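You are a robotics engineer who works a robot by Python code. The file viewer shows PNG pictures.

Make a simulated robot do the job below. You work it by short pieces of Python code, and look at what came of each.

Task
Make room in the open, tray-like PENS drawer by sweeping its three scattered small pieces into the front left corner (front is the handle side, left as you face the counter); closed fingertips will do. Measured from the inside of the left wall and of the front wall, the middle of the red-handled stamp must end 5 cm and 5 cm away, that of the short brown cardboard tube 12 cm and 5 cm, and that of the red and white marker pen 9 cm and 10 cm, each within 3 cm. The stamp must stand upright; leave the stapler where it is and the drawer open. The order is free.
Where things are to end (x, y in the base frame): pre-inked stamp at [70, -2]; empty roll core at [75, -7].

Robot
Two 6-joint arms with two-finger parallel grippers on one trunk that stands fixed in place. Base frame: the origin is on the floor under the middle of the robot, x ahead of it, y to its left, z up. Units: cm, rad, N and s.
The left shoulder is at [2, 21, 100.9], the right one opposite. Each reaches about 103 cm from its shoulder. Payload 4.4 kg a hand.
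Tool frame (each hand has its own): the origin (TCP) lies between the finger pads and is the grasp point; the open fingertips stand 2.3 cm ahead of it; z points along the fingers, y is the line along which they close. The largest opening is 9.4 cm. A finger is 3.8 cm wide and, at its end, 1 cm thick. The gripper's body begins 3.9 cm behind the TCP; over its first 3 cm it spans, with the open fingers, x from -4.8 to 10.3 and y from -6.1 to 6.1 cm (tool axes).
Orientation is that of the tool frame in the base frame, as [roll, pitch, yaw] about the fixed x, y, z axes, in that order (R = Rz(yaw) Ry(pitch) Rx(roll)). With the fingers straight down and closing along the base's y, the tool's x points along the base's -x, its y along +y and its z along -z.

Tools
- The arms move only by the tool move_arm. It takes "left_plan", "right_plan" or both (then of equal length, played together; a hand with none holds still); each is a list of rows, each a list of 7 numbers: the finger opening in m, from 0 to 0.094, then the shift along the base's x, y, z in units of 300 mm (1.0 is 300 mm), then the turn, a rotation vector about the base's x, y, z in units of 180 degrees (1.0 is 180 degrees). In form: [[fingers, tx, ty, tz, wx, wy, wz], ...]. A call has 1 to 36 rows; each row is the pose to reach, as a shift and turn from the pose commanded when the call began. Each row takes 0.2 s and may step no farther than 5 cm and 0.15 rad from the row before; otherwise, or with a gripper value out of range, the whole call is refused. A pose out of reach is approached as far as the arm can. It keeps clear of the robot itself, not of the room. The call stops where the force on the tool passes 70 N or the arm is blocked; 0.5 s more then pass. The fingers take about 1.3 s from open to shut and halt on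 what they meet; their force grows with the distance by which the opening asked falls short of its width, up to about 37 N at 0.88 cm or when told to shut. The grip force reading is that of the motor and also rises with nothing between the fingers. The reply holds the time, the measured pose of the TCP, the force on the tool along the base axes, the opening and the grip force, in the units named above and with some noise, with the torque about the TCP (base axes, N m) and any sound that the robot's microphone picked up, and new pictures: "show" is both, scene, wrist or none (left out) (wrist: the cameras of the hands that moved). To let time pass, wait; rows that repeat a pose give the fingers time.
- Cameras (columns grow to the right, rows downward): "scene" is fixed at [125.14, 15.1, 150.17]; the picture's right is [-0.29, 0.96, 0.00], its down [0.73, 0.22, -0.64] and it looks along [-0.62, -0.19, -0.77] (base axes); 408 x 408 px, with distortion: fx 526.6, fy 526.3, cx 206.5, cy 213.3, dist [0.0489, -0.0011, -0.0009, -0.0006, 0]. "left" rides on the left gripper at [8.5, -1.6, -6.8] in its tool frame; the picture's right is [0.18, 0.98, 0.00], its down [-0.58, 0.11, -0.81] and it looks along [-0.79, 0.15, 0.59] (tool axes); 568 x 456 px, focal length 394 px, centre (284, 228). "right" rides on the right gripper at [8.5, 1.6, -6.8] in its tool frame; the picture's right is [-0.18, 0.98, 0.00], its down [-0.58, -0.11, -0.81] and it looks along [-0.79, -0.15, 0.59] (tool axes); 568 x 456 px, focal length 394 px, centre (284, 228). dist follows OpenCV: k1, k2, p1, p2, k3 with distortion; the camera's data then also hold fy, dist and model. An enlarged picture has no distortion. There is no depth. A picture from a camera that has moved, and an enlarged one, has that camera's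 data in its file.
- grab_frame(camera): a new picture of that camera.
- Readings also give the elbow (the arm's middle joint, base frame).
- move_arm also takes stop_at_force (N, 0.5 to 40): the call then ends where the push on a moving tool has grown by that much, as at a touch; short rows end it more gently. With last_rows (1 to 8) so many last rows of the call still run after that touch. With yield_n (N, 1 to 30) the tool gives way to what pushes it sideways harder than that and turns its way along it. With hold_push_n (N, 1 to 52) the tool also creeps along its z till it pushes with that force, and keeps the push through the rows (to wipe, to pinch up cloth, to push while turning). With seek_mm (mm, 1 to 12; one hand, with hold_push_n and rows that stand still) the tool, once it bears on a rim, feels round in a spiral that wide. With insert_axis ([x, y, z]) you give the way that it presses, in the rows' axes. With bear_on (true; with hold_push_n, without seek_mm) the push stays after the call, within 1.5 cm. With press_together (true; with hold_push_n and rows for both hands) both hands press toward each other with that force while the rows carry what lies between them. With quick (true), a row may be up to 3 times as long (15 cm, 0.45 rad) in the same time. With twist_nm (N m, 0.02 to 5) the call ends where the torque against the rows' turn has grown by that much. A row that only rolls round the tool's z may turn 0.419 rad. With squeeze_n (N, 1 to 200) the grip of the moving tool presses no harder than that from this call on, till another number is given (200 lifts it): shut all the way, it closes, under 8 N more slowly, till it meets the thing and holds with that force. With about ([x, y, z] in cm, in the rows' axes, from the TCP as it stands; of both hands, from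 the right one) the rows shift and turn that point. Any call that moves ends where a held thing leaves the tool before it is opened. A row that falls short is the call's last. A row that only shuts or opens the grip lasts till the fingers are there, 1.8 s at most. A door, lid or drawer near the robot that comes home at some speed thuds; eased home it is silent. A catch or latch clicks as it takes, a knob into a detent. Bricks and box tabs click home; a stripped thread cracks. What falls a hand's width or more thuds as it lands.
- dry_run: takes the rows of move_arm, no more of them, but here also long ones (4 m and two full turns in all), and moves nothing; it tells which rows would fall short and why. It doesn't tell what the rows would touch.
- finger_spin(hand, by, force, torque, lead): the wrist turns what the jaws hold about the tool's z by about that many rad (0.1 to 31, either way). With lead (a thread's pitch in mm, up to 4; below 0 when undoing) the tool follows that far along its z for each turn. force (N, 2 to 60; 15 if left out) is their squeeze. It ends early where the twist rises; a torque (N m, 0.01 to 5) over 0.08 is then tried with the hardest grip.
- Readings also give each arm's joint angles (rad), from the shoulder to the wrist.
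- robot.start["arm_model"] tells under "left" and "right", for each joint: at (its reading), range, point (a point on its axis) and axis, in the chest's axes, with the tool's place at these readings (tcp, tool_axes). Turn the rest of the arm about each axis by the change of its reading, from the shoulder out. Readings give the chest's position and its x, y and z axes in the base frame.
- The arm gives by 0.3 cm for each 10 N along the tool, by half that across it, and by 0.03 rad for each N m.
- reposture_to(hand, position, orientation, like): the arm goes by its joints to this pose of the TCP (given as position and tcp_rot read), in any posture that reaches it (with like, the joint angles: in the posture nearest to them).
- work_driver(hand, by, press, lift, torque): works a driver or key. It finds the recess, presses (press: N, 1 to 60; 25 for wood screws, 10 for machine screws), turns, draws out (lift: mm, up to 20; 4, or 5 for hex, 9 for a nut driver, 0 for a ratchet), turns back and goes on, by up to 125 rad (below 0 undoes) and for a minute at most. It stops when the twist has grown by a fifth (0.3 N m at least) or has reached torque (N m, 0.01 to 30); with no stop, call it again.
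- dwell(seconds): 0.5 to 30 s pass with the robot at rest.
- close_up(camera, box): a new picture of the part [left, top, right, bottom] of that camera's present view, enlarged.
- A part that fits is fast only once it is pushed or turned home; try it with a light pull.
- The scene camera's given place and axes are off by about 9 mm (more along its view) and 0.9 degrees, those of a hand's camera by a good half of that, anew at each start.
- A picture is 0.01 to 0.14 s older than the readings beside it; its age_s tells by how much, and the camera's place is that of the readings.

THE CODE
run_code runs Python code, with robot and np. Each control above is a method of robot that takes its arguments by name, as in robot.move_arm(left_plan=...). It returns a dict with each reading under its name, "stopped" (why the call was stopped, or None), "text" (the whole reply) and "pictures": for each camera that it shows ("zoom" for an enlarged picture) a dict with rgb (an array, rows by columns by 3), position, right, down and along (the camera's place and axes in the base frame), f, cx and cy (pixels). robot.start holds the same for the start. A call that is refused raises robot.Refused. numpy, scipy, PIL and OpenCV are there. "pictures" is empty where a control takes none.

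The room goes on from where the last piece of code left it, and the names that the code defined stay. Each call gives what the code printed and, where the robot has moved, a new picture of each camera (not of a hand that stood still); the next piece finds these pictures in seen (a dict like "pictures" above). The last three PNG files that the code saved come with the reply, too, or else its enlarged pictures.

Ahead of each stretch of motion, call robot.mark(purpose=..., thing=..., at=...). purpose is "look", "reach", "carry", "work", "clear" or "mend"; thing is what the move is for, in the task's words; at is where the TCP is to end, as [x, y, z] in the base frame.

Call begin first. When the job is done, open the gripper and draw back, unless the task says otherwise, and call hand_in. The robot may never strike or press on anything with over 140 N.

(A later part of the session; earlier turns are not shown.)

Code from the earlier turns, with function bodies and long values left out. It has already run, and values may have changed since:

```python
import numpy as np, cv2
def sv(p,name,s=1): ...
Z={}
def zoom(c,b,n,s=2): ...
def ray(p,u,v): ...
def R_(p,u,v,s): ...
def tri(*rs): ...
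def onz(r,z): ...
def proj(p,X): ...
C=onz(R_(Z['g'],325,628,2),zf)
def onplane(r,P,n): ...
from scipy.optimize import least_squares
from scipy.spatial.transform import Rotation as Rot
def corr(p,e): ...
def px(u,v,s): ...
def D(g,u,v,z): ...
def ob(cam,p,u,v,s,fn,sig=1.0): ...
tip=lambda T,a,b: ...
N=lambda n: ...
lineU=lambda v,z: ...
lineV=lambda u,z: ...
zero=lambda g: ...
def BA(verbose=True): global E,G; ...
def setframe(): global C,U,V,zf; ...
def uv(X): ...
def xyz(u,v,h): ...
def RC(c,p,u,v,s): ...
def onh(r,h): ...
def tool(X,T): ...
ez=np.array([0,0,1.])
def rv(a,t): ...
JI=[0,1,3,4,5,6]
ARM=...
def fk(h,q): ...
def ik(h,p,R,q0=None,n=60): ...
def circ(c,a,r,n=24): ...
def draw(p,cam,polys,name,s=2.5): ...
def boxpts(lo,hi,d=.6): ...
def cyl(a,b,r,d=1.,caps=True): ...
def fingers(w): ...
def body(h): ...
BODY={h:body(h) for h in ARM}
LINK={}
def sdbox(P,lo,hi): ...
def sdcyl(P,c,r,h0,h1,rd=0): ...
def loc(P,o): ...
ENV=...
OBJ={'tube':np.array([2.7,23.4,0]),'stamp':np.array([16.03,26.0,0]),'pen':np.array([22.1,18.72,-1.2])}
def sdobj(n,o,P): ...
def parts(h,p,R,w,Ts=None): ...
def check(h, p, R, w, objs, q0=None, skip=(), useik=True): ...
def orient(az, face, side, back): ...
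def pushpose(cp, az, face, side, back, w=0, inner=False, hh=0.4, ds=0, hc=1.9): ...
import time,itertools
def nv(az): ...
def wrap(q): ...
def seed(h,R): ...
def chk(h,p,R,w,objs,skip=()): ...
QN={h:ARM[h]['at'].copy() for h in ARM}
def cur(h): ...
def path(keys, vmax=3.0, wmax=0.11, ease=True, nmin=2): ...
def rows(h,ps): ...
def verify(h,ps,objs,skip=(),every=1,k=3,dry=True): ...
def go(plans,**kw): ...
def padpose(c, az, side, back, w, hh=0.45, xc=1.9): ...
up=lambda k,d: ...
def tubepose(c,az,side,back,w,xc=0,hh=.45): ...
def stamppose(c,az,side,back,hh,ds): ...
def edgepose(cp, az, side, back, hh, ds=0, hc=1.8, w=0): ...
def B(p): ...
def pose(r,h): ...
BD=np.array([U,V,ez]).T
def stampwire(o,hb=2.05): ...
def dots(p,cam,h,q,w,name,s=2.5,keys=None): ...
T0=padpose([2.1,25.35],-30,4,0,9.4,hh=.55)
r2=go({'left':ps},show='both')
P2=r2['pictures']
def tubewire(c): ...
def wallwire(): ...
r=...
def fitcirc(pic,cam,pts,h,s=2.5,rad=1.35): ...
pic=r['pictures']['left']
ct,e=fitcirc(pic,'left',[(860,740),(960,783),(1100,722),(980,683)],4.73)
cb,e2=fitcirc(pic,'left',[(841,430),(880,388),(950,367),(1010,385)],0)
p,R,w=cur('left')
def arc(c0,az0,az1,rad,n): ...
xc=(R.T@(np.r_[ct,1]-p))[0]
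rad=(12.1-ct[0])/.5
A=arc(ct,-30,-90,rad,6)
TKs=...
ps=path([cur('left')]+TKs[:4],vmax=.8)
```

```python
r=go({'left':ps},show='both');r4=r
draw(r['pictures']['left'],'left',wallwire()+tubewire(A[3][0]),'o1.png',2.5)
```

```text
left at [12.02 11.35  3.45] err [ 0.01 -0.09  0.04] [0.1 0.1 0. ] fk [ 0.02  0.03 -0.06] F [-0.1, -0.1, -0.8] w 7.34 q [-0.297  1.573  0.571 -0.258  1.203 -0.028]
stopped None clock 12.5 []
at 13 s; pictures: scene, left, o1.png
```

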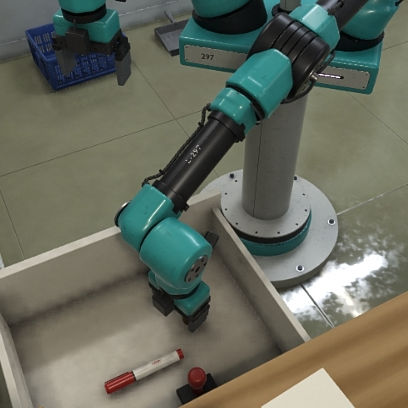

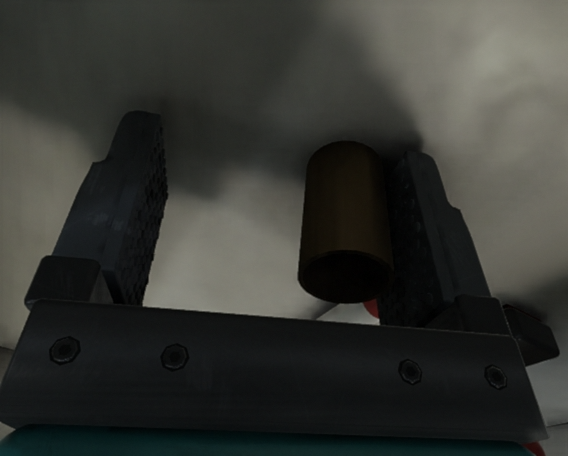

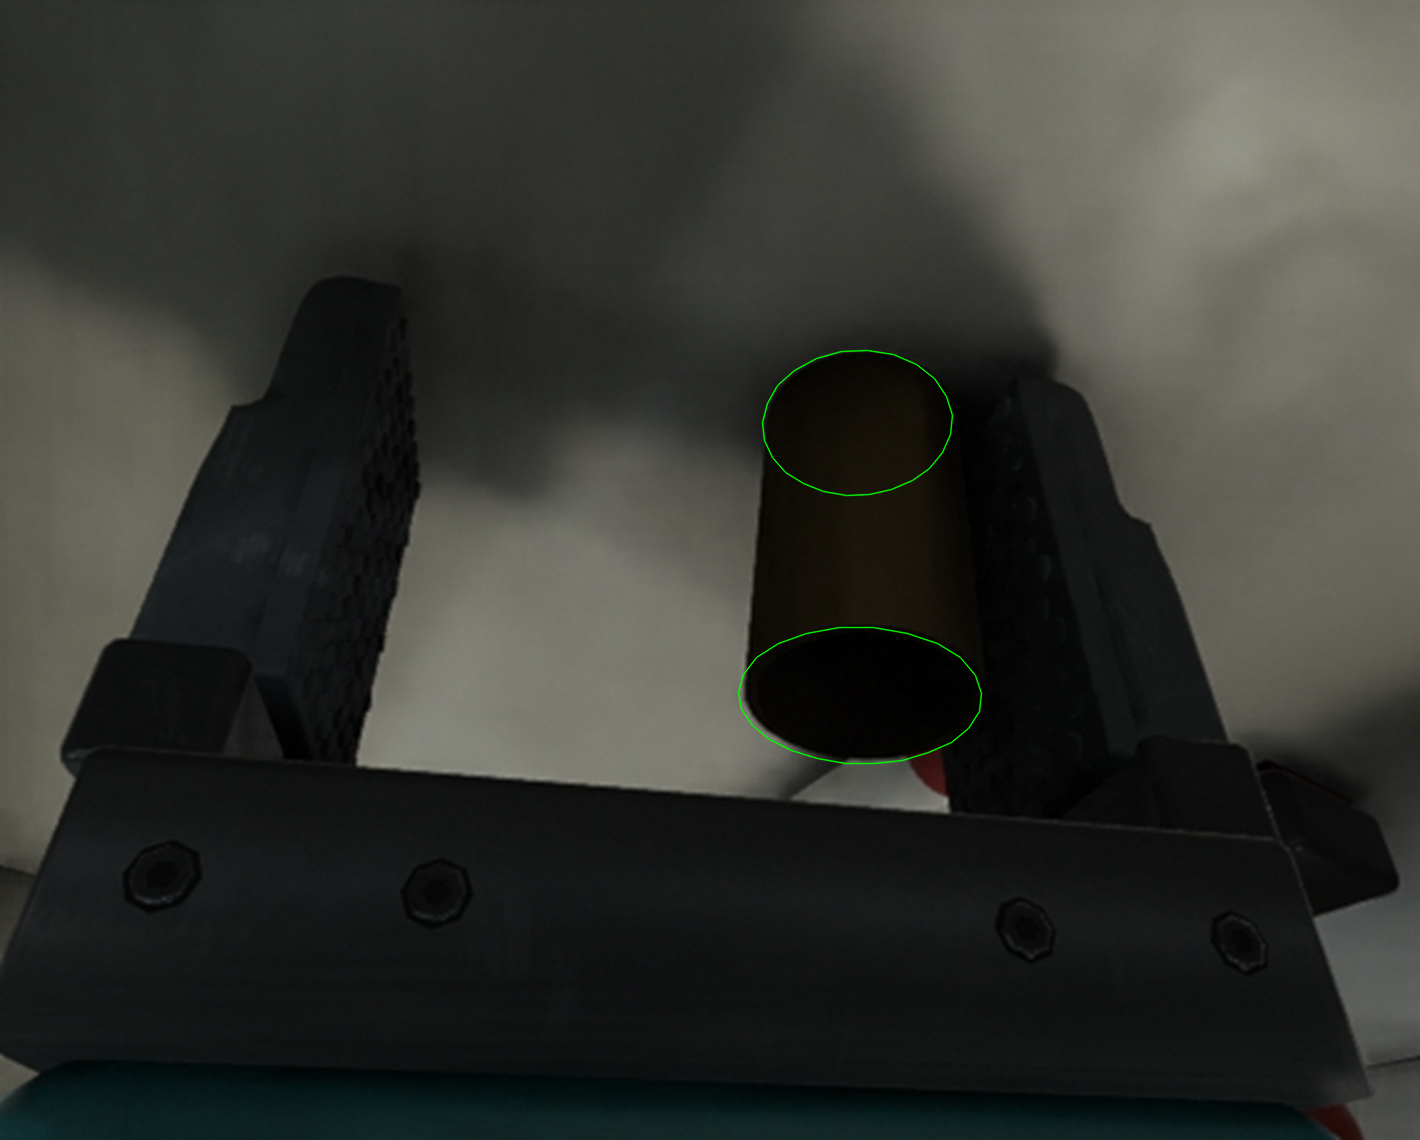

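```python
p=robot.close_up(camera='scene',box=[170,215,240,285])['pictures']['zoom'];sv(p,'o1.png',2);dots(p,'scene','left',QN['left'],7.4,'o2.png',2,keys=['cam'])
A2=arc(A[3][0],-70,-90,20,3);print(A2)
TK2=[tubepose(c,a,-4,b,w,0,.5) for (c,a),b,w in zip(A2,(8.5,11,13),(6.7,5.9,5.2))]+[tubepose((A2[-1][0][0],5.3),-90,-4,14,4.8,0,.5)]
ps=path([cur('left')]+TK2,vmax=.8)
verify('left',ps,{k:OBJ[k] for k in('pen','stamp')},every=2,dry=False)
print(check('left',*TK2[-1],{'tube':np.array([A2[-1][0][0],5.3,0])},q0=QN['left'])[2][:6])
```

```text
[(array([11.81281216, 11.11853221]), np.float64(-76.66666666666667)), (array([12.2166819 ,  8.82807308]), np.float64(-83.33333333333333)), (array([12.35191475,  6.5062148 ]), np.float64(-90.0))]
0 [12.1 11.2  3.4] 7.3 [-0.3   1.57  0.57 -0.25  1.2  -0.04]  cam/Lwall 2.2 f+/pen 3.6 cam/front 4.9
2 [12.3 10.   3.5] 6.9 [-0.31  1.57  0.59 -0.23  1.21 -0.12]  cam/Lwall 2.2 f+/pen 4.0 cam/front 4.5
4 [12.5  8.6  3.6] 6.2 [-0.32  1.56  0.6  -0.2   1.22 -0.21]  cam/Lwall 2.3 f-/front 3.8 cam/front 4.1
6 [12.5  7.1  3.7] 5.6 [-0.33  1.56  0.62 -0.18  1.23 -0.3 ]  cam/Lwall 2.4 f-/front 2.7 rail/front 3.1
8 [12.5  5.6  3.7] 5.1 [-0.35  1.55  0.65 -0.16  1.23 -0.36]  f-/front 1.6 rail/front 1.8 teal/front 2.2
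10 [12.5  4.9  3.7] 4.8 [-0.35  1.54  0.67 -0.14  1.23 -0.36]  f-/front 0.9 rail/front 1.1 teal/front 1.5
[(0.0, 'f+', 'tube'), (0.95, 'f-', 'front'), (1.13, 'rail', 'front'), (1.26, 'f-', 'tube'), (1.53, 'teal', 'front'), (2.49, 'cam', 'front')]
at 13 s; pictures: o1.png, o2.png
```

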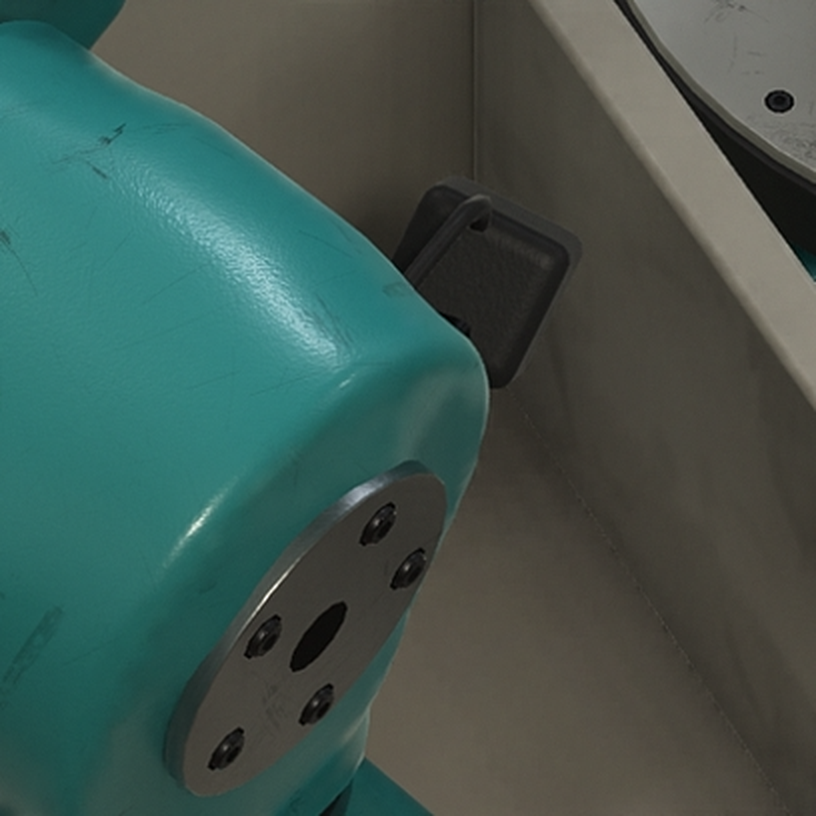

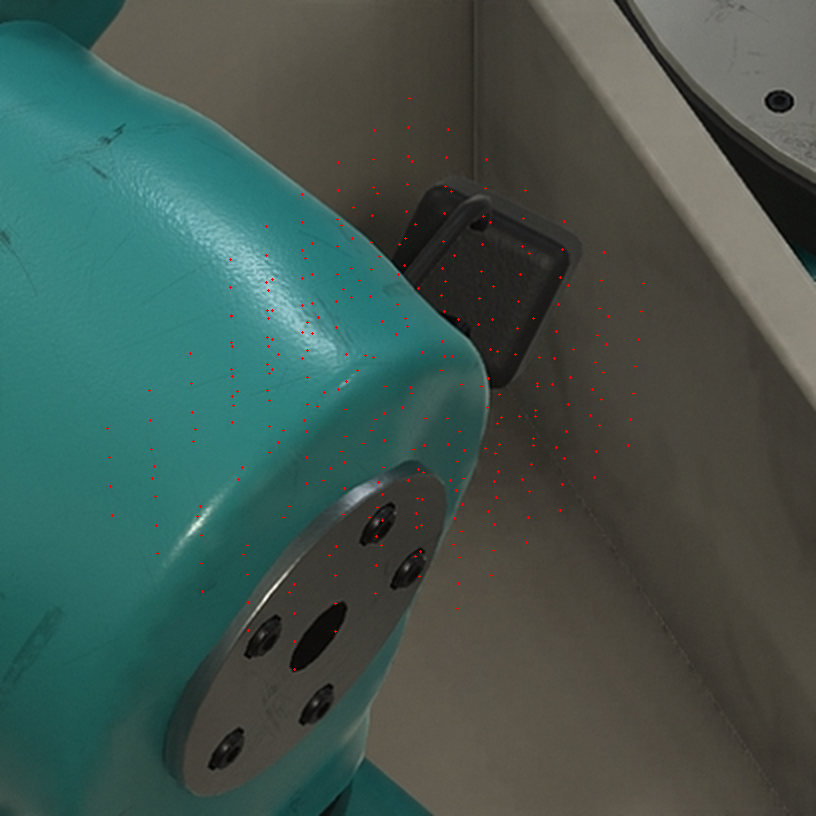

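```python
r=go({'left':ps},show='both',stop_at_force=6);r5=r
draw(r['pictures']['left'],'left',wallwire()+tubewire((12.35,5.3)),'o1.png',2.5)
```

```text
left at [12.59  4.85  3.71] err [ 0.08 -0.04  0.02] [ 0.   0.2 -0.1] fk [-0.04  0.11  0.02] F [-0.5, 0.3, -0.4] w 4.88 q [-0.351  1.545  0.661 -0.145  1.234 -0.361]
stopped None clock 15.9 []
at 16 s; pictures: scene, left, o1.png
```

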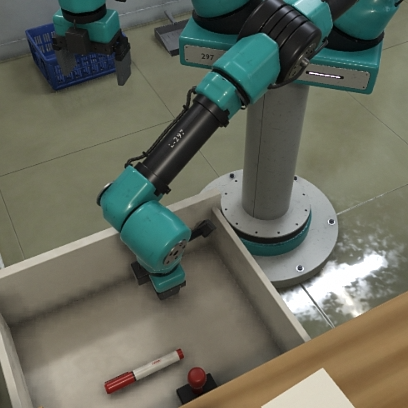

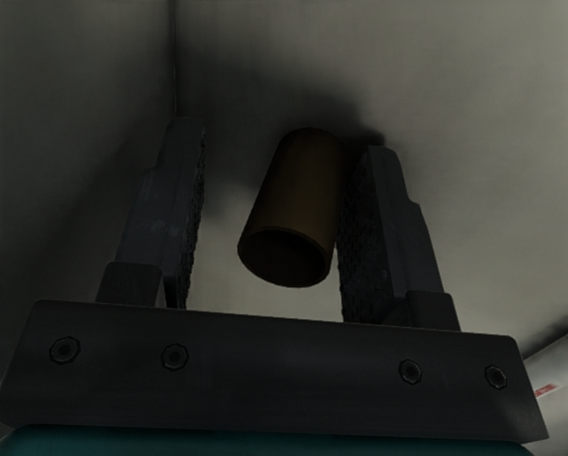

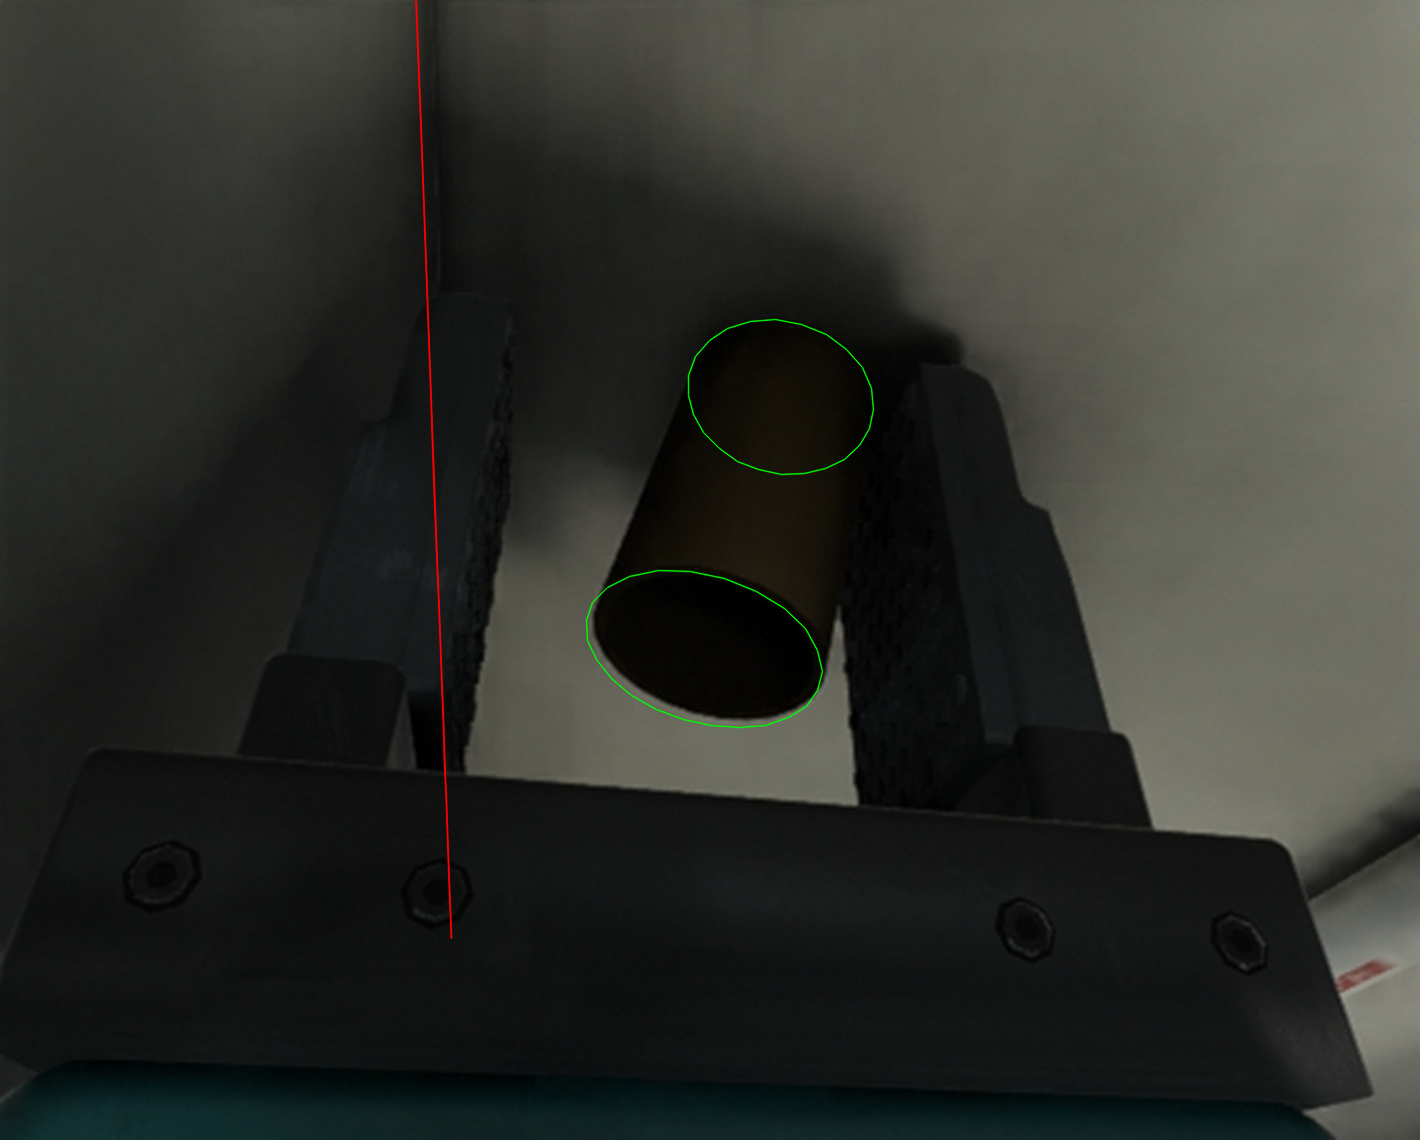

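```python
OBJ['tube']=np.array([12.35,5.3,0])
pA=p;qA=np.array(r4['left_joint angles'])[JI]
pB=robot.close_up(camera='scene',box=[165,200,230,265])['pictures']['zoom'];qB=QN['left']
CA=np.array([[0.18,0.98,0],[-0.58,0.11,-0.81],[-0.79,0.15,0.59]]).T
def camwire(q,a=1.3,b=1.3,d0=0.,d1=-2.3):
    P,R,_=fk('left',q);f=lambda x:P+R@(np.array([8.5,-1.6,-6.85])+CA@x)
    return [([f([sx*a,sy*b,d]) for sx,sy in [(1,1),(1,-1),(-1,-1),(-1,1)]],c) for d,c in((d0,(0,255,0)),(d1,(255,0,0)))]
def bright(p,g=.6): q=dict(p);q['rgb']=(255*(p['rgb']/255.)**g).astype(np.uint8);return q
draw(bright(pA),'scene',camwire(qA),'o1.png',2);draw(bright(pB),'scene',camwire(qB),'o2.png',2)
zoom('scene',[95,340,190,400],'u',2.5)
```

```text
u 2271.3 478.5 -469.1 (408, 408, 3)
at 16 s; pictures: o1.png, o2.png, zu.png
```

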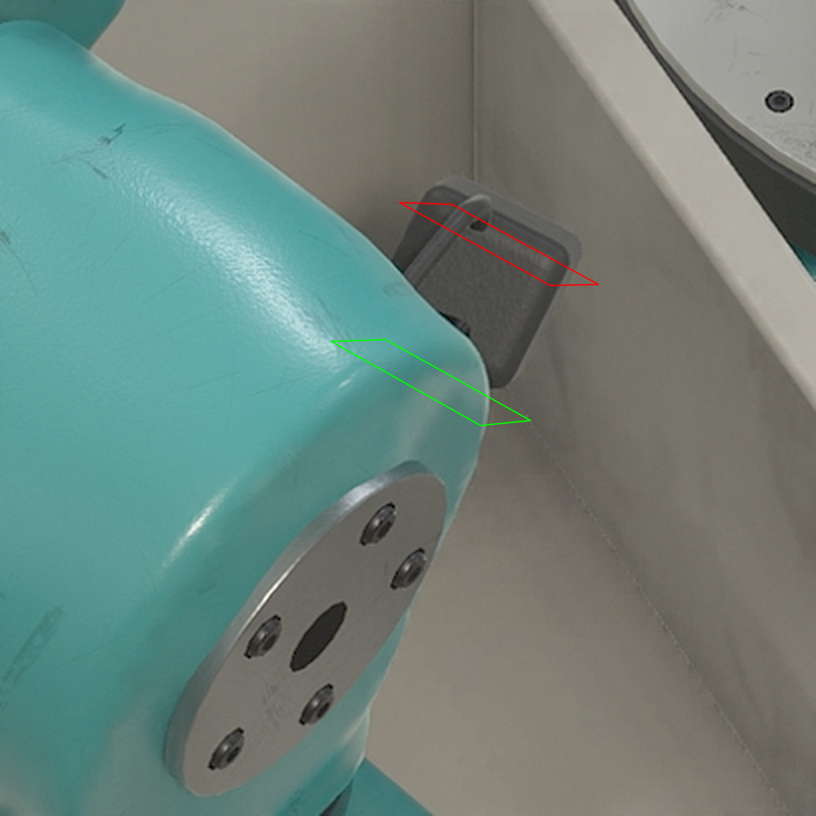

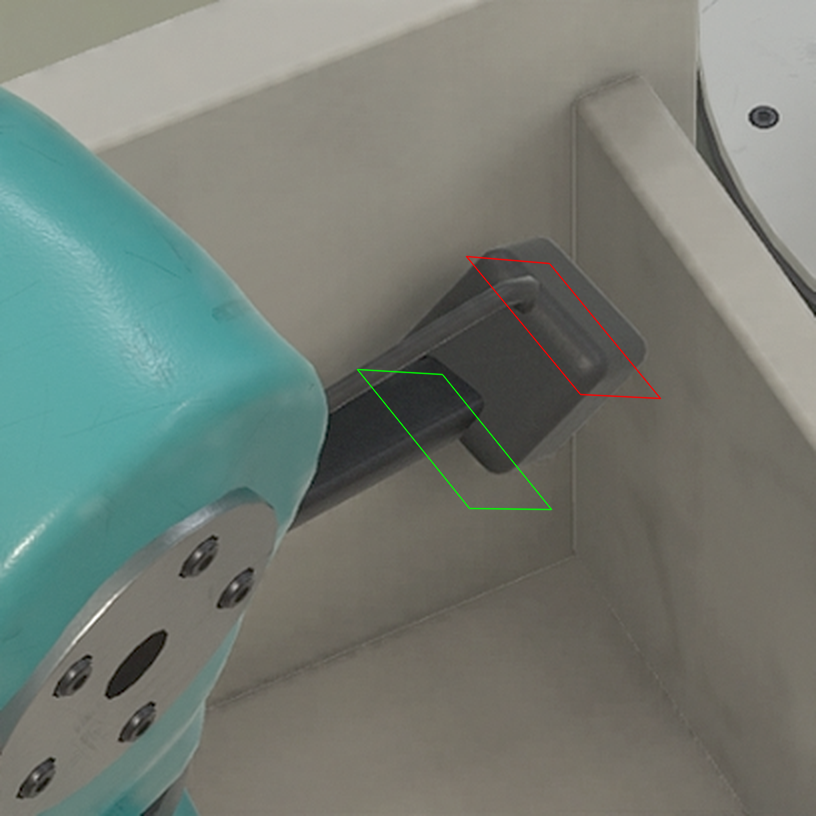

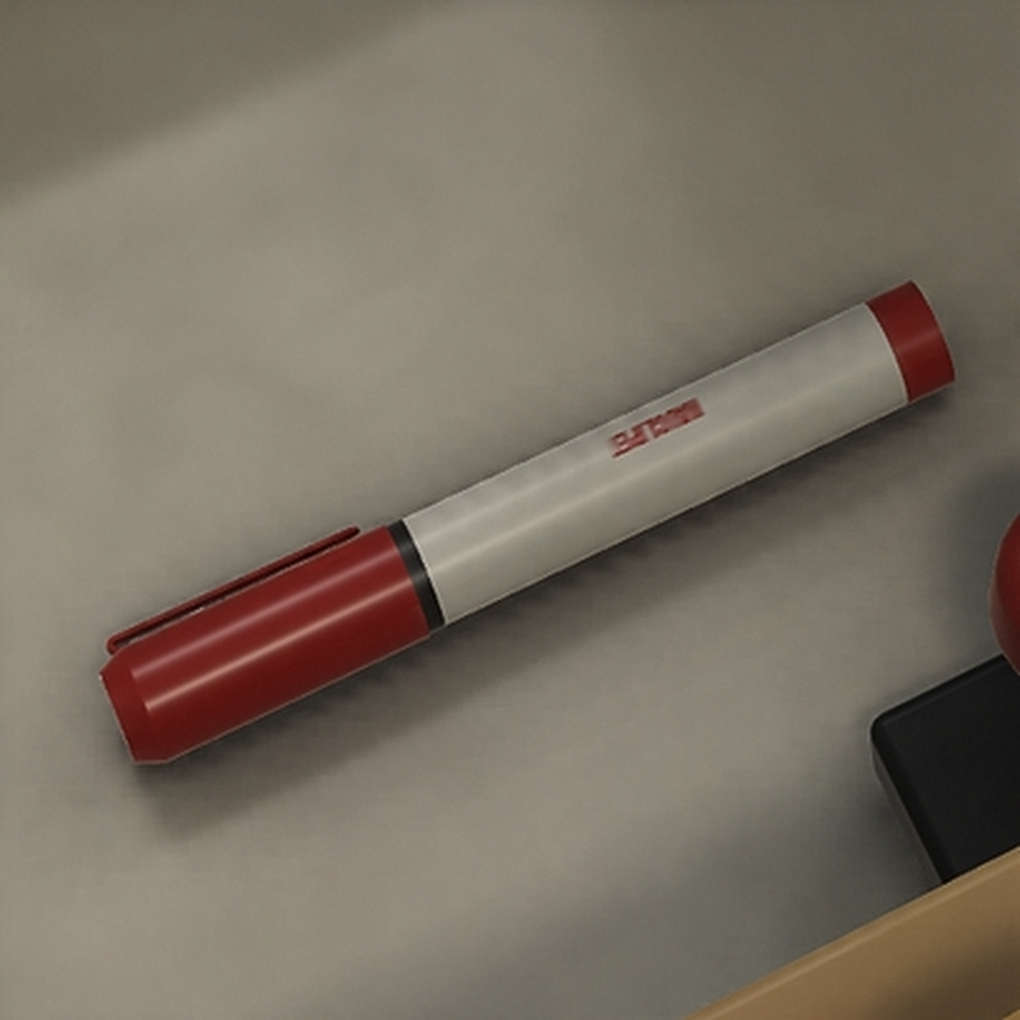

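```python
for h in ARM:
    s=1 if h=='left' else -1
    Pc=np.array([8.5,-1.6,-6.85])+boxpts([-1.3,-1.3,-2.8],[1.3,1.3,0.1],.5)@CA.T
    BODY[h]['cam']=np.vstack([Pc,boxpts([3,-2.7,-10.6],[9,.6,-8.2],.8)])*[1,s,1]
    BODY[h]['neck']=cyl([0,0,-9.7],[0,0,-17.7],3.75)
    m=ARM[h];Wc=m['P'][4];a4=m['A'][3];P4=m['P'][3];Q=P4+a4*((Wc-P4)@a4);o=(Q-Wc)/np.linalg.norm(Q-Wc);b=(P4-Q)/np.linalg.norm(P4-Q)
    LINK[h]={'w5':(4,np.vstack([cyl(Wc-2.8*o,Wc+4*o,4.25,.7,False),circ(Wc-3.6*o,o,3.9,36),circ(Wc-4.2*o,o,3.3,36),circ(Wc-4.7*o,o,2.3),circ(Wc-4.7*o,o,1)])),'w4':(3,np.vstack([cyl(Wc+4*o,Wc+8.5*o,3.8),cyl(Wc+8.5*o,Wc+11*o,2.8)])),'fore':(3,cyl(Q,Q+b*34,3.8,1.2))}
ENV['front']=([-2.1,-1.8,-2],[42.1,0.2,13.85])
prof=np.array([(.87,2.05),(.78,3.8),(1.15,4.9),(1.42,5.8),(1.47,6.4),(1.35,7.1),(.98,7.62),(0,7.7)])
tt=np.linspace(0,len(prof)-1,50);prof=np.c_[np.interp(tt,range(len(prof)),prof[:,0]),np.interp(tt,range(len(prof)),prof[:,1])]
def sdknob(P,o):
    r=np.linalg.norm(P[:,:2]-o[:2],axis=1);d=np.hypot(r[:,None]-prof[:,0],P[:,2:3]-prof[:,1]).min(1)
    return np.where((P[:,2]<7.7)&(P[:,2]>2.05)&(r<np.interp(P[:,2],prof[:,1],prof[:,0])),-d,d)
def sdobj(n,o,P):
    if n=='tube':return sdcyl(P,o,1.36,0,4.75)
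    if n=='knob':return sdknob(P,o)
    L=loc(P,o)
    if n=='stamp':return sdbox(L,[-3.05,-1.6,0],[3.05,1.6,2.05])
    return sdcyl(np.c_[L[:,1],L[:,2]-.95,L[:,0]],np.zeros(2),1.0,-6.75,6.75)
OBJ['knob']=OBJ['stamp']
def curve(c0,S_,A_,ds=.05):
    s=np.arange(0,S_[-1]+1e-9,ds);a=np.interp(s,S_,A_);c=np.array(c0)+np.r_[[[0,0]],np.cumsum(np.c_[np.cos(np.radians(a)),np.sin(np.radians(a))][:-1]*ds,0)];return s,c,a
def solvecurve(c0,a0,a1,s1,goal):
    def f(x):
        s=np.linspace(0,x[0],400);a=np.radians(np.interp(s,[0,s1,x[0]],[a0,a1,x[1]]));return np.array(c0)+[np.trapezoid(np.cos(a),s),np.trapezoid(np.sin(a),s)]-goal
    x=least_squares(f,[23,-135]).x;return x,curve(c0,[0,s1,x[0]],[a0,a1,x[1]])
x,(cs,cc,ca)=solvecurve(OBJ['stamp'][:2],-86,-118,9.5,(5.3,5.3));print(x)
OB2={'tube':OBJ['tube'],'pen':np.array([22.1,10.6,0])}
q=np.array([-.15,1.58,.5,-.2,.5,1.0])
for i in list(range(0,len(cs)-20,50))+[len(cs)-1]:
    c,az=cc[i],ca[i];o_=dict(OB2);o_['stamp']=o_['knob']=np.r_[c,az+90];res=[]
    for side,back in itertools.product((5,10,15,20,25,30,34,37,40,42,44),range(-18,22,3)):
        if (cs[i]<13 and side<34) or (cs[i]>17 and back<0):continue
        hh=.65 if abs(side)>20 else .4
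        p,R,w=edgepose(c-(1.6+(.5 if i==0 else 0))*nv(az),az,side,back,hh,.5 if side>20 else 0)
        qq,err=ik('left',C+BD@p,BD@R,q,n=15)
        if err>.05 or qq[2]<.46: continue
        qq,err,o=check('left',p,R,w,o_,q0=qq,skip=['stamp']);res.append((o[0][0],side,back,qq.round(2),' '.join('%s/%s %.1f'%(a,b,c) for c,a,b in o[:4])))
    res.sort(key=lambda r:-r[0]);print(round(cs[i],1),c.round(1),round(az))
    for r_ in res[:3]:print('    ',*r_[1:])
```

```text
[  24.07123743 -136.38427939]
0.0 [16. 26.] -86
     42 -15 [-0.1   1.57  0.52 -0.05  0.38  0.75] rail/knob 0.4 f-/knob 0.6 w5/Lwall 0.7 f+/knob 1.2
     42 -18 [-0.11  1.54  0.61 -0.17  0.28  0.84] rail/knob 0.4 f-/knob 0.5 w5/Lwall 0.8 f+/knob 1.2
     40 -15 [-0.11  1.58  0.5  -0.13  0.41  0.82] rail/knob 0.3 f-/knob 0.5 f+/knob 1.2 w5/Lwall 1.4
2.5 [16.  23.5] -94
     42 -12 [-0.11  1.57  0.48  0.18  0.51  0.47] f-/knob 0.3 rail/knob 0.5 w5/Lwall 0.7 f+/knob 0.7
     40 -12 [-0.11  1.58  0.46  0.11  0.53  0.54] f-/knob 0.2 rail/knob 0.4 f+/knob 0.7 w5/Lwall 1.4
     42 -15 [-0.11  1.54  0.56  0.15  0.42  0.46] f-/knob 0.2 rail/knob 0.5 w5/Lwall 0.6 f+/knob 0.7
5.0 [15.6 21.1] -103
     42 -12 [-0.11  1.55  0.5   0.3   0.58  0.26] f-/knob 0.3 rail/knob 0.5 w5/Lwall 0.7 f+/knob 0.7
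     40 -12 [-0.12  1.56  0.5   0.24  0.59  0.32] f-/knob 0.2 rail/knob 0.4 f+/knob 0.7 w5/Lwall 1.3
     42 -15 [-0.11  1.53  0.57  0.3   0.5   0.22] f-/knob 0.2 rail/knob 0.5 w5/Lwall 0.6 f+/knob 0.7
7.5 [14.9 18.7] -111
     42 -12 [-0.11  1.53  0.54  0.39  0.66  0.08] f-/knob 0.3 rail/knob 0.5 w5/Lwall 0.7 f+/knob 0.7
     40 -12 [-0.12  1.54  0.54  0.33  0.65  0.14] f-/knob 0.2 rail/knob 0.4 f+/knob 0.7 w5/Lwall 1.2
     42 -15 [-0.11  1.51  0.6   0.41  0.58  0.03] f-/knob 0.2 w5/Lwall 0.5 rail/knob 0.5 f+/knob 0.7
10.0 [13.8 16.4] -119
     42 -9 [-0.11  1.53  0.53  0.43  0.79 -0.01] f-/knob 0.4 rail/knob 0.6 f+/knob 0.7 w5/Lwall 0.8
     40 -9 [-0.12  1.53  0.54  0.38  0.78  0.04] f-/knob 0.3 rail/knob 0.4 f+/knob 0.7 w5/Lwall 1.3
     42 -12 [-0.11  1.51  0.6   0.45  0.71 -0.07] f-/knob 0.3 rail/knob 0.5 w5/Lwall 0.6 f+/knob 0.7
12.5 [12.6 14.3] -122
     42 0 [-0.11  1.56  0.46  0.43  0.97  0.07] f-/knob 0.7 f+/knob 0.8 rail/knob 0.9 w5/Lwall 0.9
     40 0 [-0.12  1.56  0.46  0.39  0.97  0.1 ] f-/knob 0.7 rail/knob 0.8 f+/knob 0.8 w5/Lwall 1.5
     42 -3 [-0.11  1.53  0.55  0.44  0.89  0.01] f-/knob 0.6 w5/Lwall 0.7 f+/knob 0.8 rail/knob 0.8
15.0 [11.2 12.2] -125
     37 6 [-0.14  1.56  0.46  0.34  1.09  0.17] f+/knob 0.8 f-/knob 0.8 rail/knob 1.3 w5/Lwall 2.5
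     40 6 [-0.12  1.56  0.47  0.4   1.08  0.12] f+/knob 0.8 f-/knob 0.8 rail/knob 1.4 w5/Lwall 1.6
     42 6 [-0.11  1.56  0.48  0.44  1.08  0.1 ] f+/knob 0.8 f-/knob 0.8 w5/Lwall 1.0 rail/knob 1.5
17.5 [ 9.7 10.2] -128
     40 9 [-0.13  1.52  0.57  0.41  1.1   0.09] f+/knob 0.9 f-/knob 0.9 cam/Lwall 1.3 w5/Lwall 1.4
     25 9 [-0.2   1.55  0.52  0.13  1.15  0.29] f+/knob 0.8 f-/knob 0.9 rail/knob 1.1 f-/pen 2.2
     30 9 [-0.17  1.53  0.55  0.22  1.13  0.22] f+/knob 0.8 f-/knob 0.9 rail/knob 1.3 f-/pen 2.3
20.0 [8.1 8.2] -131
     5 12 [-0.28  1.6   0.49 -0.19  1.32  0.44] f+/knob 0.9 f-/knob 0.9 rail/knob 0.9 cam/front 2.1
     15 12 [-0.24  1.55  0.58 -0.03  1.22  0.36] f+/knob 0.9 f-/knob 0.9 rail/knob 1.0 f-/tube 2.3
     20 12 [-0.23  1.53  0.6   0.06  1.19  0.31] f+/knob 0.9 f-/knob 1.0 rail/knob 1.1 f-/tube 2.2
22.5 [6.4 6.4] -134
     15 12 [-0.26  1.46  0.79 -0.03  1.11  0.32] f+/knob 0.9 f-/knob 0.9 rail/knob 1.0 cam/front 1.4
     20 12 [-0.24  1.45  0.79  0.06  1.09  0.27] f+/knob 0.9 f-/knob 1.0 rail/knob 1.1 cam/Lwall 1.9
     10 12 [-0.27  1.47  0.78 -0.12  1.14  0.38] cam/front 0.9 f+/knob 0.9 f-/knob 0.9 rail/knob 1.0
24.0 [5.3 5.3] -136
     20 12 [-0.24  1.42  0.89  0.06  1.05  0.24] cam/Lwall 0.9 f+/knob 0.9 cam/front 0.9 f-/knob 1.0
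     15 15 [-0.26  1.45  0.81 -0.02  1.16  0.3 ] cam/front 0.9 f+/knob 0.9 f-/knob 0.9 rail/knob 1.4
     20 15 [-0.24  1.45  0.81  0.07  1.14  0.25] f+/knob 0.9 f-/knob 1.0 cam/front 1.4 rail/knob 1.4
at 16 s; pictures: none, as the robot has not moved
```

```python
a=onh(RC('scene',Z['u'],935,330,2.5),.93);b=onh(RC('scene',Z['u'],117,716,2.5),1.0);print(a,b,(a+b)/2)
OBJ['pen']=np.r_[((a+b)/2)[:2],np.degrees(np.arctan2(b[1]-a[1],b[0]-a[0]))];print(OBJ['pen'])
def penpose(c,az,side,back,gap=0,hh=.35): return edgepose(np.array(c)-(.95+gap)*nv(az),az,side,back,hh,.1,hc=1.0)
for c,gap in (((22.3,18.72),.9),((22.3,14.5),0),((22.3,10.8),0)):
    print(c)
    for side,back in itertools.product((28,32,36,40,44),(0,-6,-12,-18,-24)):
        o_=dict(OBJ);o_['pen']=np.r_[c,0];k=penpose(c,-90,side,back,gap)
        qq,err,o=check('left',*k,o_,q0=q,skip=['pen'])
        if err<.05 and .46<qq[2]<.75:print('  ',side,back,qq.round(2),' '.join('%s/%s %.1f'%(a,b,c) for c,a,b in o[:4]))
```

```text
[15.31 18.88  0.93] [28.87 18.87  1.  ] [22.09  18.875  0.965]
[22.09       18.875      -0.04225352]
(22.3, 18.72)
   36 -24 [-0.23  1.64  0.58 -0.73  0.32  1.35] rail/pen 0.7 box/knob 0.8 rail/knob 1.1 teal/knob 1.4
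   40 -24 [-0.2   1.59  0.73 -0.94  0.17  1.56] box/knob 0.3 rail/pen 0.4 rail/knob 1.0 teal/knob 1.2
(22.3, 14.5)
   28 -18 [-0.3   1.63  0.59 -0.64  0.51  1.37] w4/front 1.1 rail/pen 1.8 fore/front 1.9 cam/front 3.2
   32 -12 [-0.28  1.64  0.5  -0.35  0.53  1.14] rail/pen 1.5 w4/front 3.4 teal/pen 3.4 rail/floor 3.4
   32 -18 [-0.28  1.58  0.73 -0.72  0.37  1.46] w4/front 1.2 rail/pen 1.4 fore/front 1.6 rail/floor 3.2
   36 -12 [-0.27  1.59  0.62 -0.32  0.4   1.12] rail/pen 1.0 rail/floor 2.9 teal/pen 3.0 w4/front 3.3
   40 -6 [-0.24  1.62  0.51 -0.    0.47  0.87] rail/pen 0.7 rail/floor 2.6 teal/pen 2.7 box/knob 3.0
   40 -12 [-0.26  1.57  0.68 -0.23  0.3   1.03] rail/pen 0.6 rail/floor 2.5 teal/pen 2.6 cam/tube 3.3
   44 -6 [-0.23  1.59  0.56  0.13  0.39  0.74] rail/pen 0.4 rail/floor 2.1 teal/pen 2.5 box/knob 2.9
   44 -12 [-0.25  1.56  0.7  -0.06  0.24  0.86] rail/pen 0.4 rail/floor 2.0 teal/pen 2.4 cam/tube 2.7
(22.3, 10.8)
   28 -6 [-0.31  1.65  0.48 -0.26  0.66  1.15] cam/front 0.9 rail/pen 2.0 w4/front 3.2 fore/front 3.6
   28 -12 [-0.32  1.58  0.69 -0.51  0.5   1.35] cam/front 0.1 w4/front 0.7 fore/front 1.3 rail/pen 1.9
   32 -6 [-0.3   1.59  0.62 -0.23  0.51  1.13] cam/front 0.9 rail/pen 1.6 w4/front 3.0 teal/pen 3.5
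   36 0 [-0.28  1.61  0.54  0.01  0.56  0.95] rail/pen 1.2 cam/front 1.8 rail/floor 3.2 teal/pen 3.2
   36 -6 [-0.29  1.56  0.7  -0.17  0.4   1.07] cam/front 0.9 rail/pen 1.1 w4/front 3.0 rail/floor 3.1
   40 0 [-0.27  1.57  0.61  0.12  0.46  0.85] rail/pen 0.8 cam/front 1.8 rail/floor 2.7 teal/pen 2.8
   40 -6 [-0.28  1.54  0.74 -0.07  0.32  0.97] rail/pen 0.7 cam/front 1.0 rail/floor 2.6 teal/pen 2.7
   44 0 [-0.25  1.56  0.65  0.26  0.4   0.71] rail/pen 0.5 cam/front 1.8 rail/floor 2.2 teal/pen 2.5
at 16 s; pictures: none, as the robot has not moved
```

```python
for c,gap in (((22.3,18.87),.7),((22.3,16.5),0)):
    print(c)
    for side,back in itertools.product((24,27,30,33,36),(-18,-21,-24,-27,-30,-33)):
        o_=dict(OBJ);o_['pen']=np.r_[c,0];k=penpose(c,-90,side,back,gap+.1)
        qq,err,o=check('left',*k,o_,q0=q,skip=['pen'])
        if err<.05 and .46<qq[2]<.7:print('  ',side,back,qq.round(2),' '.join('%s/%s %.1f'%(a,b,c) for c,a,b in o[:5]))
```

```text
(22.3, 18.87)
   27 -33 [-0.25  1.69  0.53 -1.11  0.49  1.64] rail/pen 1.3 fore/front 1.4 rail/knob 1.8 w4/front 1.9 box/knob 2.7
   30 -30 [-0.24  1.66  0.59 -1.06  0.41  1.62] rail/pen 1.1 rail/knob 1.4 box/knob 2.0 teal/knob 2.2 fore/front 2.5
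   30 -33 [-0.22  1.63  0.68 -1.33  0.38  1.85] rail/pen 1.0 rail/knob 1.7 box/knob 2.3 fore/front 2.3 w4/tube 2.4
   33 -27 [-0.23  1.64  0.6  -0.93  0.35  1.52] rail/pen 0.9 rail/knob 1.2 box/knob 1.4 teal/knob 1.8 f+/stamp 2.4
   36 -24 [-0.23  1.64  0.57 -0.72  0.33  1.34] rail/pen 0.7 box/knob 0.8 rail/knob 1.0 teal/knob 1.3 f+/stamp 2.2
(22.3, 16.5)
   24 -27 [-0.29  1.69  0.51 -0.9   0.58  1.52] w4/front 0.5 fore/front 0.7 rail/pen 2.0 rail/floor 3.7 teal/pen 3.9
   24 -30 [-0.29  1.65  0.63 -1.1   0.53  1.7 ] w4/front -0.5 fore/front 0.1 rail/pen 1.9 cam/floor 3.5 rail/floor 3.6
   27 -24 [-0.28  1.66  0.56 -0.82  0.51  1.47] w4/front 1.4 fore/front 1.6 rail/pen 1.7 rail/floor 3.5 teal/pen 3.6
   27 -27 [-0.27  1.62  0.67 -1.04  0.46  1.67] w4/front 0.4 fore/front 0.9 rail/pen 1.7 rail/floor 3.4 teal/pen 3.5
   30 -21 [-0.27  1.64  0.58 -0.7   0.46  1.38] rail/pen 1.5 w4/front 2.2 fore/front 2.7 box/knob 3.2 rail/floor 3.3
   30 -24 [-0.26  1.6   0.7  -0.94  0.39  1.6 ] rail/pen 1.4 w4/front 1.5 fore/front 1.7 rail/floor 3.2 teal/pen 3.3
   33 -18 [-0.26  1.63  0.56 -0.54  0.43  1.26] rail/pen 1.2 box/knob 2.6 teal/pen 3.1 rail/floor 3.1 w4/front 3.1
   33 -21 [-0.26  1.6   0.69 -0.79  0.35  1.47] rail/pen 1.1 w4/front 2.4 fore/front 2.6 box/knob 3.0 rail/floor 3.0
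   36 -18 [-0.25  1.6   0.66 -0.56  0.33  1.28] rail/pen 0.9 box/knob 2.4 rail/floor 2.8 teal/pen 2.8 w4/front 3.2
at 16 s; pictures: none, as the robot has not moved
```

```python
def mix(Ra,Rb,t): return Rot.from_rotvec(Rot.from_matrix(Rb@Ra.T).as_rotvec()*t).as_matrix()@Ra
PN0=penpose((22.3,18.87),-90,32,-29,.75,hh=.4)
k0=cur('left')
keys=[k0,up(k0,[0,.4,1.]),up(k0,[.1,.8,5.4]),(k0[0]+[1.2,3.2,7.2],mix(k0[1],PN0[1],.15),3.5),(np.array([17.3,13.,10.]),mix(k0[1],PN0[1],.65),0),up(PN0,[-.2,-.3,3.2])]
ps=path(keys,vmax=2.6,wmax=.13)
verify('left',ps+path([ps[-1],PN0],vmax=1,ease=False),OBJ,k=4)
```

```text
0 [12.5  5.2  4.4] 4.8 [-0.35  1.53  0.67 -0.14  1.24 -0.36]  f+/tube 0.3 f-/front 1.1 f-/tube 1.1 rail/front 1.2
1 [12.5  5.4  6.2] 4.8 [-0.35  1.51  0.68 -0.14  1.25 -0.36]  f+/tube 0.6 f-/tube 1.3 f-/front 1.3 rail/front 1.5
2 [12.6  5.6  8.7] 4.8 [-0.36  1.47  0.69 -0.14  1.28 -0.36]  f+/tube 1.4 f-/front 1.5 rail/front 1.6 f-/tube 2.6
3 [13.1  6.8 10.3] 4.3 [-0.36  1.44  0.7  -0.12  1.24 -0.3 ]  f-/front 2.8 rail/front 3.0 f+/tube 3.3 f-/tube 3.9
4 [13.6  7.9 10.9] 3.6 [-0.35  1.41  0.74 -0.11  1.15 -0.21]  rail/front 3.9 f+/tube 4.1 f-/front 4.1 f-/tube 4.2
5 [14.2  8.8 10.9] 2.9 [-0.34  1.39  0.78 -0.11  1.05 -0.12]  f-/tube 4.0 f+/tube 4.3 rail/front 4.4 cam/front 5.0
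6 [14.7  9.6 10.8] 2.2 [-0.33  1.37  0.83 -0.12  0.94 -0.02]  f-/tube 4.0 cam/front 4.3 f+/tube 4.4 rail/front 4.8
7 [15.2 10.2 10.7] 1.5 [-0.33  1.36  0.88 -0.13  0.82  0.09]  cam/front 3.5 f-/tube 4.3 f+/tube 4.6 rail/front 5.2
8 [15.7 10.9 10.5] 0.8 [-0.32  1.34  0.93 -0.17  0.71  0.22]  cam/front 2.5 f-/tube 4.8 f+/tube 5.0 rail/front 5.5
9 [16.3 11.6 10.3] 0.3 [-0.32  1.33  0.97 -0.23  0.6   0.36]  cam/front 1.7 f-/tube 5.6 f+/tube 5.6 rail/front 6.1
10 [16.9 12.5 10.1] 0.0 [-0.32  1.33  1.01 -0.33  0.5   0.55]  cam/front 1.2 teal/front 6.5 f+/tube 6.6 f-/tube 6.6
11 [17.7 13.6  9.8] 0.0 [-0.31  1.34  1.04 -0.48  0.4   0.78]  cam/front 1.5 cam/tube 6.7 f+/pen 6.8 teal/front 7.3
12 [18.5 15.1  9.3] 0.0 [-0.3   1.36  1.04 -0.7   0.33  1.09]  cam/front 2.3 w4/front 5.5 cam/tube 5.6 f+/pen 5.7
13 [19.5 16.9  8.6] 0.0 [-0.27  1.4   1.02 -0.98  0.29  1.43]  cam/front 3.5 w4/front 3.6 f+/pen 4.2 cam/tube 4.6
14 [20.6 18.9  7.7] 0.0 [-0.25  1.46  0.94 -1.18  0.3   1.69]  f+/pen 2.6 f-/pen 3.1 w4/front 3.4 fore/front 4.1
15 [21.3 20.4  7. ] 0.0 [-0.24  1.51  0.84 -1.22  0.32  1.79]  f+/pen 2.1 f-/pen 2.5 rail/knob 2.9 w4/front 3.5
16 [21.7 21.   6.7] 0.0 [-0.23  1.54  0.79 -1.22  0.34  1.8 ]  f+/pen 2.2 rail/knob 2.3 f-/pen 2.5 w4/front 3.5
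17 [21.7 21.1  5.9] 0.0 [-0.23  1.56  0.76 -1.2   0.34  1.78]  f+/pen 1.6 f-/pen 1.8 rail/knob 1.8 w4/front 3.3
18 [21.8 21.2  5.1] 0.0 [-0.23  1.58  0.73 -1.18  0.34  1.75]  f+/pen 1.1 f-/pen 1.2 rail/knob 1.5 rail/pen 2.6
19 [21.8 21.3  4.3] 0.0 [-0.23  1.6   0.7  -1.15  0.34  1.72]  f+/pen 0.8 f-/pen 0.8 rail/knob 1.4 rail/pen 1.8
20 [21.9 21.3  3.5] 0.0 [-0.23  1.63  0.66 -1.11  0.35  1.68]  f+/pen 0.5 f-/pen 0.5 rail/pen 1.0 rail/knob 1.4
every row is in reach
at 16 s; pictures: scene
```

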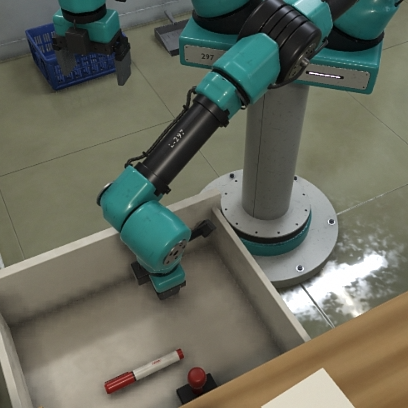

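```python
keys=[k0,up(k0,[0,.4,.8]),up(k0,[.1,.8,5.4]),(k0[0]+[1.2,3.6,7.],mix(k0[1],PN0[1],.15),3.5),(np.array([17.3,14.3,9.5]),mix(k0[1],PN0[1],.62),0),up(PN0,[-.2,-.3,3.2]),PN0]
ps=path(keys,vmax=2.0,wmax=.12)
verify('left',ps,OBJ,k=2,dry=False)
ok=min(check('left',*k,OBJ,useik=False)[2][0][0] for k in ps[1:]);print(ok)
if ok>.3:
    robot.mark(purpose='reach',thing='red and white marker pen',at=B(PN0[0]))
    r=go({'left':ps},show='both');r6=r
    sv(bright(r['pictures']['left']),'o1.png',2.5);zoom('scene',[90,230,270,408],'v',2.5)
```

```text
0 [12.5  5.2  4.2] 4.8 [-0.35  1.54  0.66 -0.14  1.24 -0.36]  f+/tube 0.3 f-/front 1.0
1 [12.5  5.4  5.5] 4.8 [-0.35  1.52  0.67 -0.14  1.25 -0.36]  f+/tube 0.5 f-/tube 1.2
2 [12.5  5.5  7.4] 4.8 [-0.36  1.49  0.69 -0.14  1.26 -0.36]  f+/tube 0.6 f-/front 1.4
3 [12.6  5.8  9.3] 4.8 [-0.36  1.47  0.69 -0.13  1.28 -0.35]  f-/front 1.7 rail/front 1.9
4 [13.1  7.1 10.3] 4.2 [-0.35  1.44  0.7  -0.12  1.23 -0.29]  f-/front 3.2 rail/front 3.3
5 [13.6  8.3 10.7] 3.6 [-0.34  1.42  0.72 -0.11  1.15 -0.21]  f-/tube 4.0 f+/tube 4.2
6 [14.2  9.4 10.7] 3.0 [-0.33  1.41  0.75 -0.11  1.07 -0.13]  f-/tube 3.9 f+/tube 4.5
7 [14.7 10.3 10.6] 2.3 [-0.32  1.39  0.78 -0.11  0.97 -0.05]  f-/tube 4.0 f+/tube 4.7
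8 [15.2 11.1 10.4] 1.6 [-0.32  1.38  0.82 -0.12  0.88  0.05]  cam/front 4.2 f-/tube 4.4
9 [15.7 11.9 10.2] 0.9 [-0.31  1.37  0.85 -0.15  0.78  0.15]  cam/front 3.5 f-/tube 5.1
10 [16.3 12.7 10. ] 0.4 [-0.31  1.37  0.88 -0.18  0.68  0.27]  cam/front 3.0 f-/tube 6.0
11 [16.8 13.6  9.7] 0.1 [-0.3   1.37  0.91 -0.24  0.59  0.4 ]  cam/front 2.9 f+/pen 6.6
12 [17.5 14.6  9.4] 0.0 [-0.3   1.37  0.93 -0.33  0.51  0.56]  cam/front 3.0 f+/pen 6.0
13 [18.2 15.7  9.2] 0.0 [-0.29  1.38  0.94 -0.45  0.43  0.76]  cam/front 3.4 f+/pen 5.3
14 [19.  16.9  8.9] 0.0 [-0.28  1.4   0.95 -0.64  0.36  1.02]  cam/front 4.0 f+/pen 4.5
15 [19.8 18.1  8.6] 0.0 [-0.27  1.42  0.95 -0.88  0.32  1.33]  f+/pen 3.7 f-/pen 4.2
16 [20.6 19.4  8.1] 0.0 [-0.25  1.46  0.92 -1.12  0.31  1.63]  f+/pen 3.0 f-/pen 3.5
17 [21.5 20.8  7.2] 0.0 [-0.24  1.52  0.83 -1.24  0.33  1.81]  f+/pen 2.5 f-/pen 2.8
18 [21.8 21.3  5.4] 0.0 [-0.23  1.58  0.73 -1.16  0.34  1.74]  f+/pen 1.4 f-/pen 1.5
19 [21.9 21.3  4.1] 0.0 [-0.23  1.61  0.68 -1.12  0.35  1.69]  f+/pen 0.8 f-/pen 0.8
20 [21.9 21.3  3.5] 0.0 [-0.23  1.63  0.66 -1.11  0.35  1.68]  f+/pen 0.5 f-/pen 0.5
0.51
left at [21.75 21.48  3.51] err [-0.12  0.14 -0.01] [-0.  -0.2 -0.2] fk [ 0.02 -0.07  0.01] F [0.3, -1.0, 0.3] w 0.0 q [-0.225  1.623  0.67  -1.122  0.339  1.689]
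stopped None clock 20.5 []
v 1196.0 263.8 -35.0 (408, 408, 3)
at 20 s; pictures: scene, left, o1.png, zv.png
```

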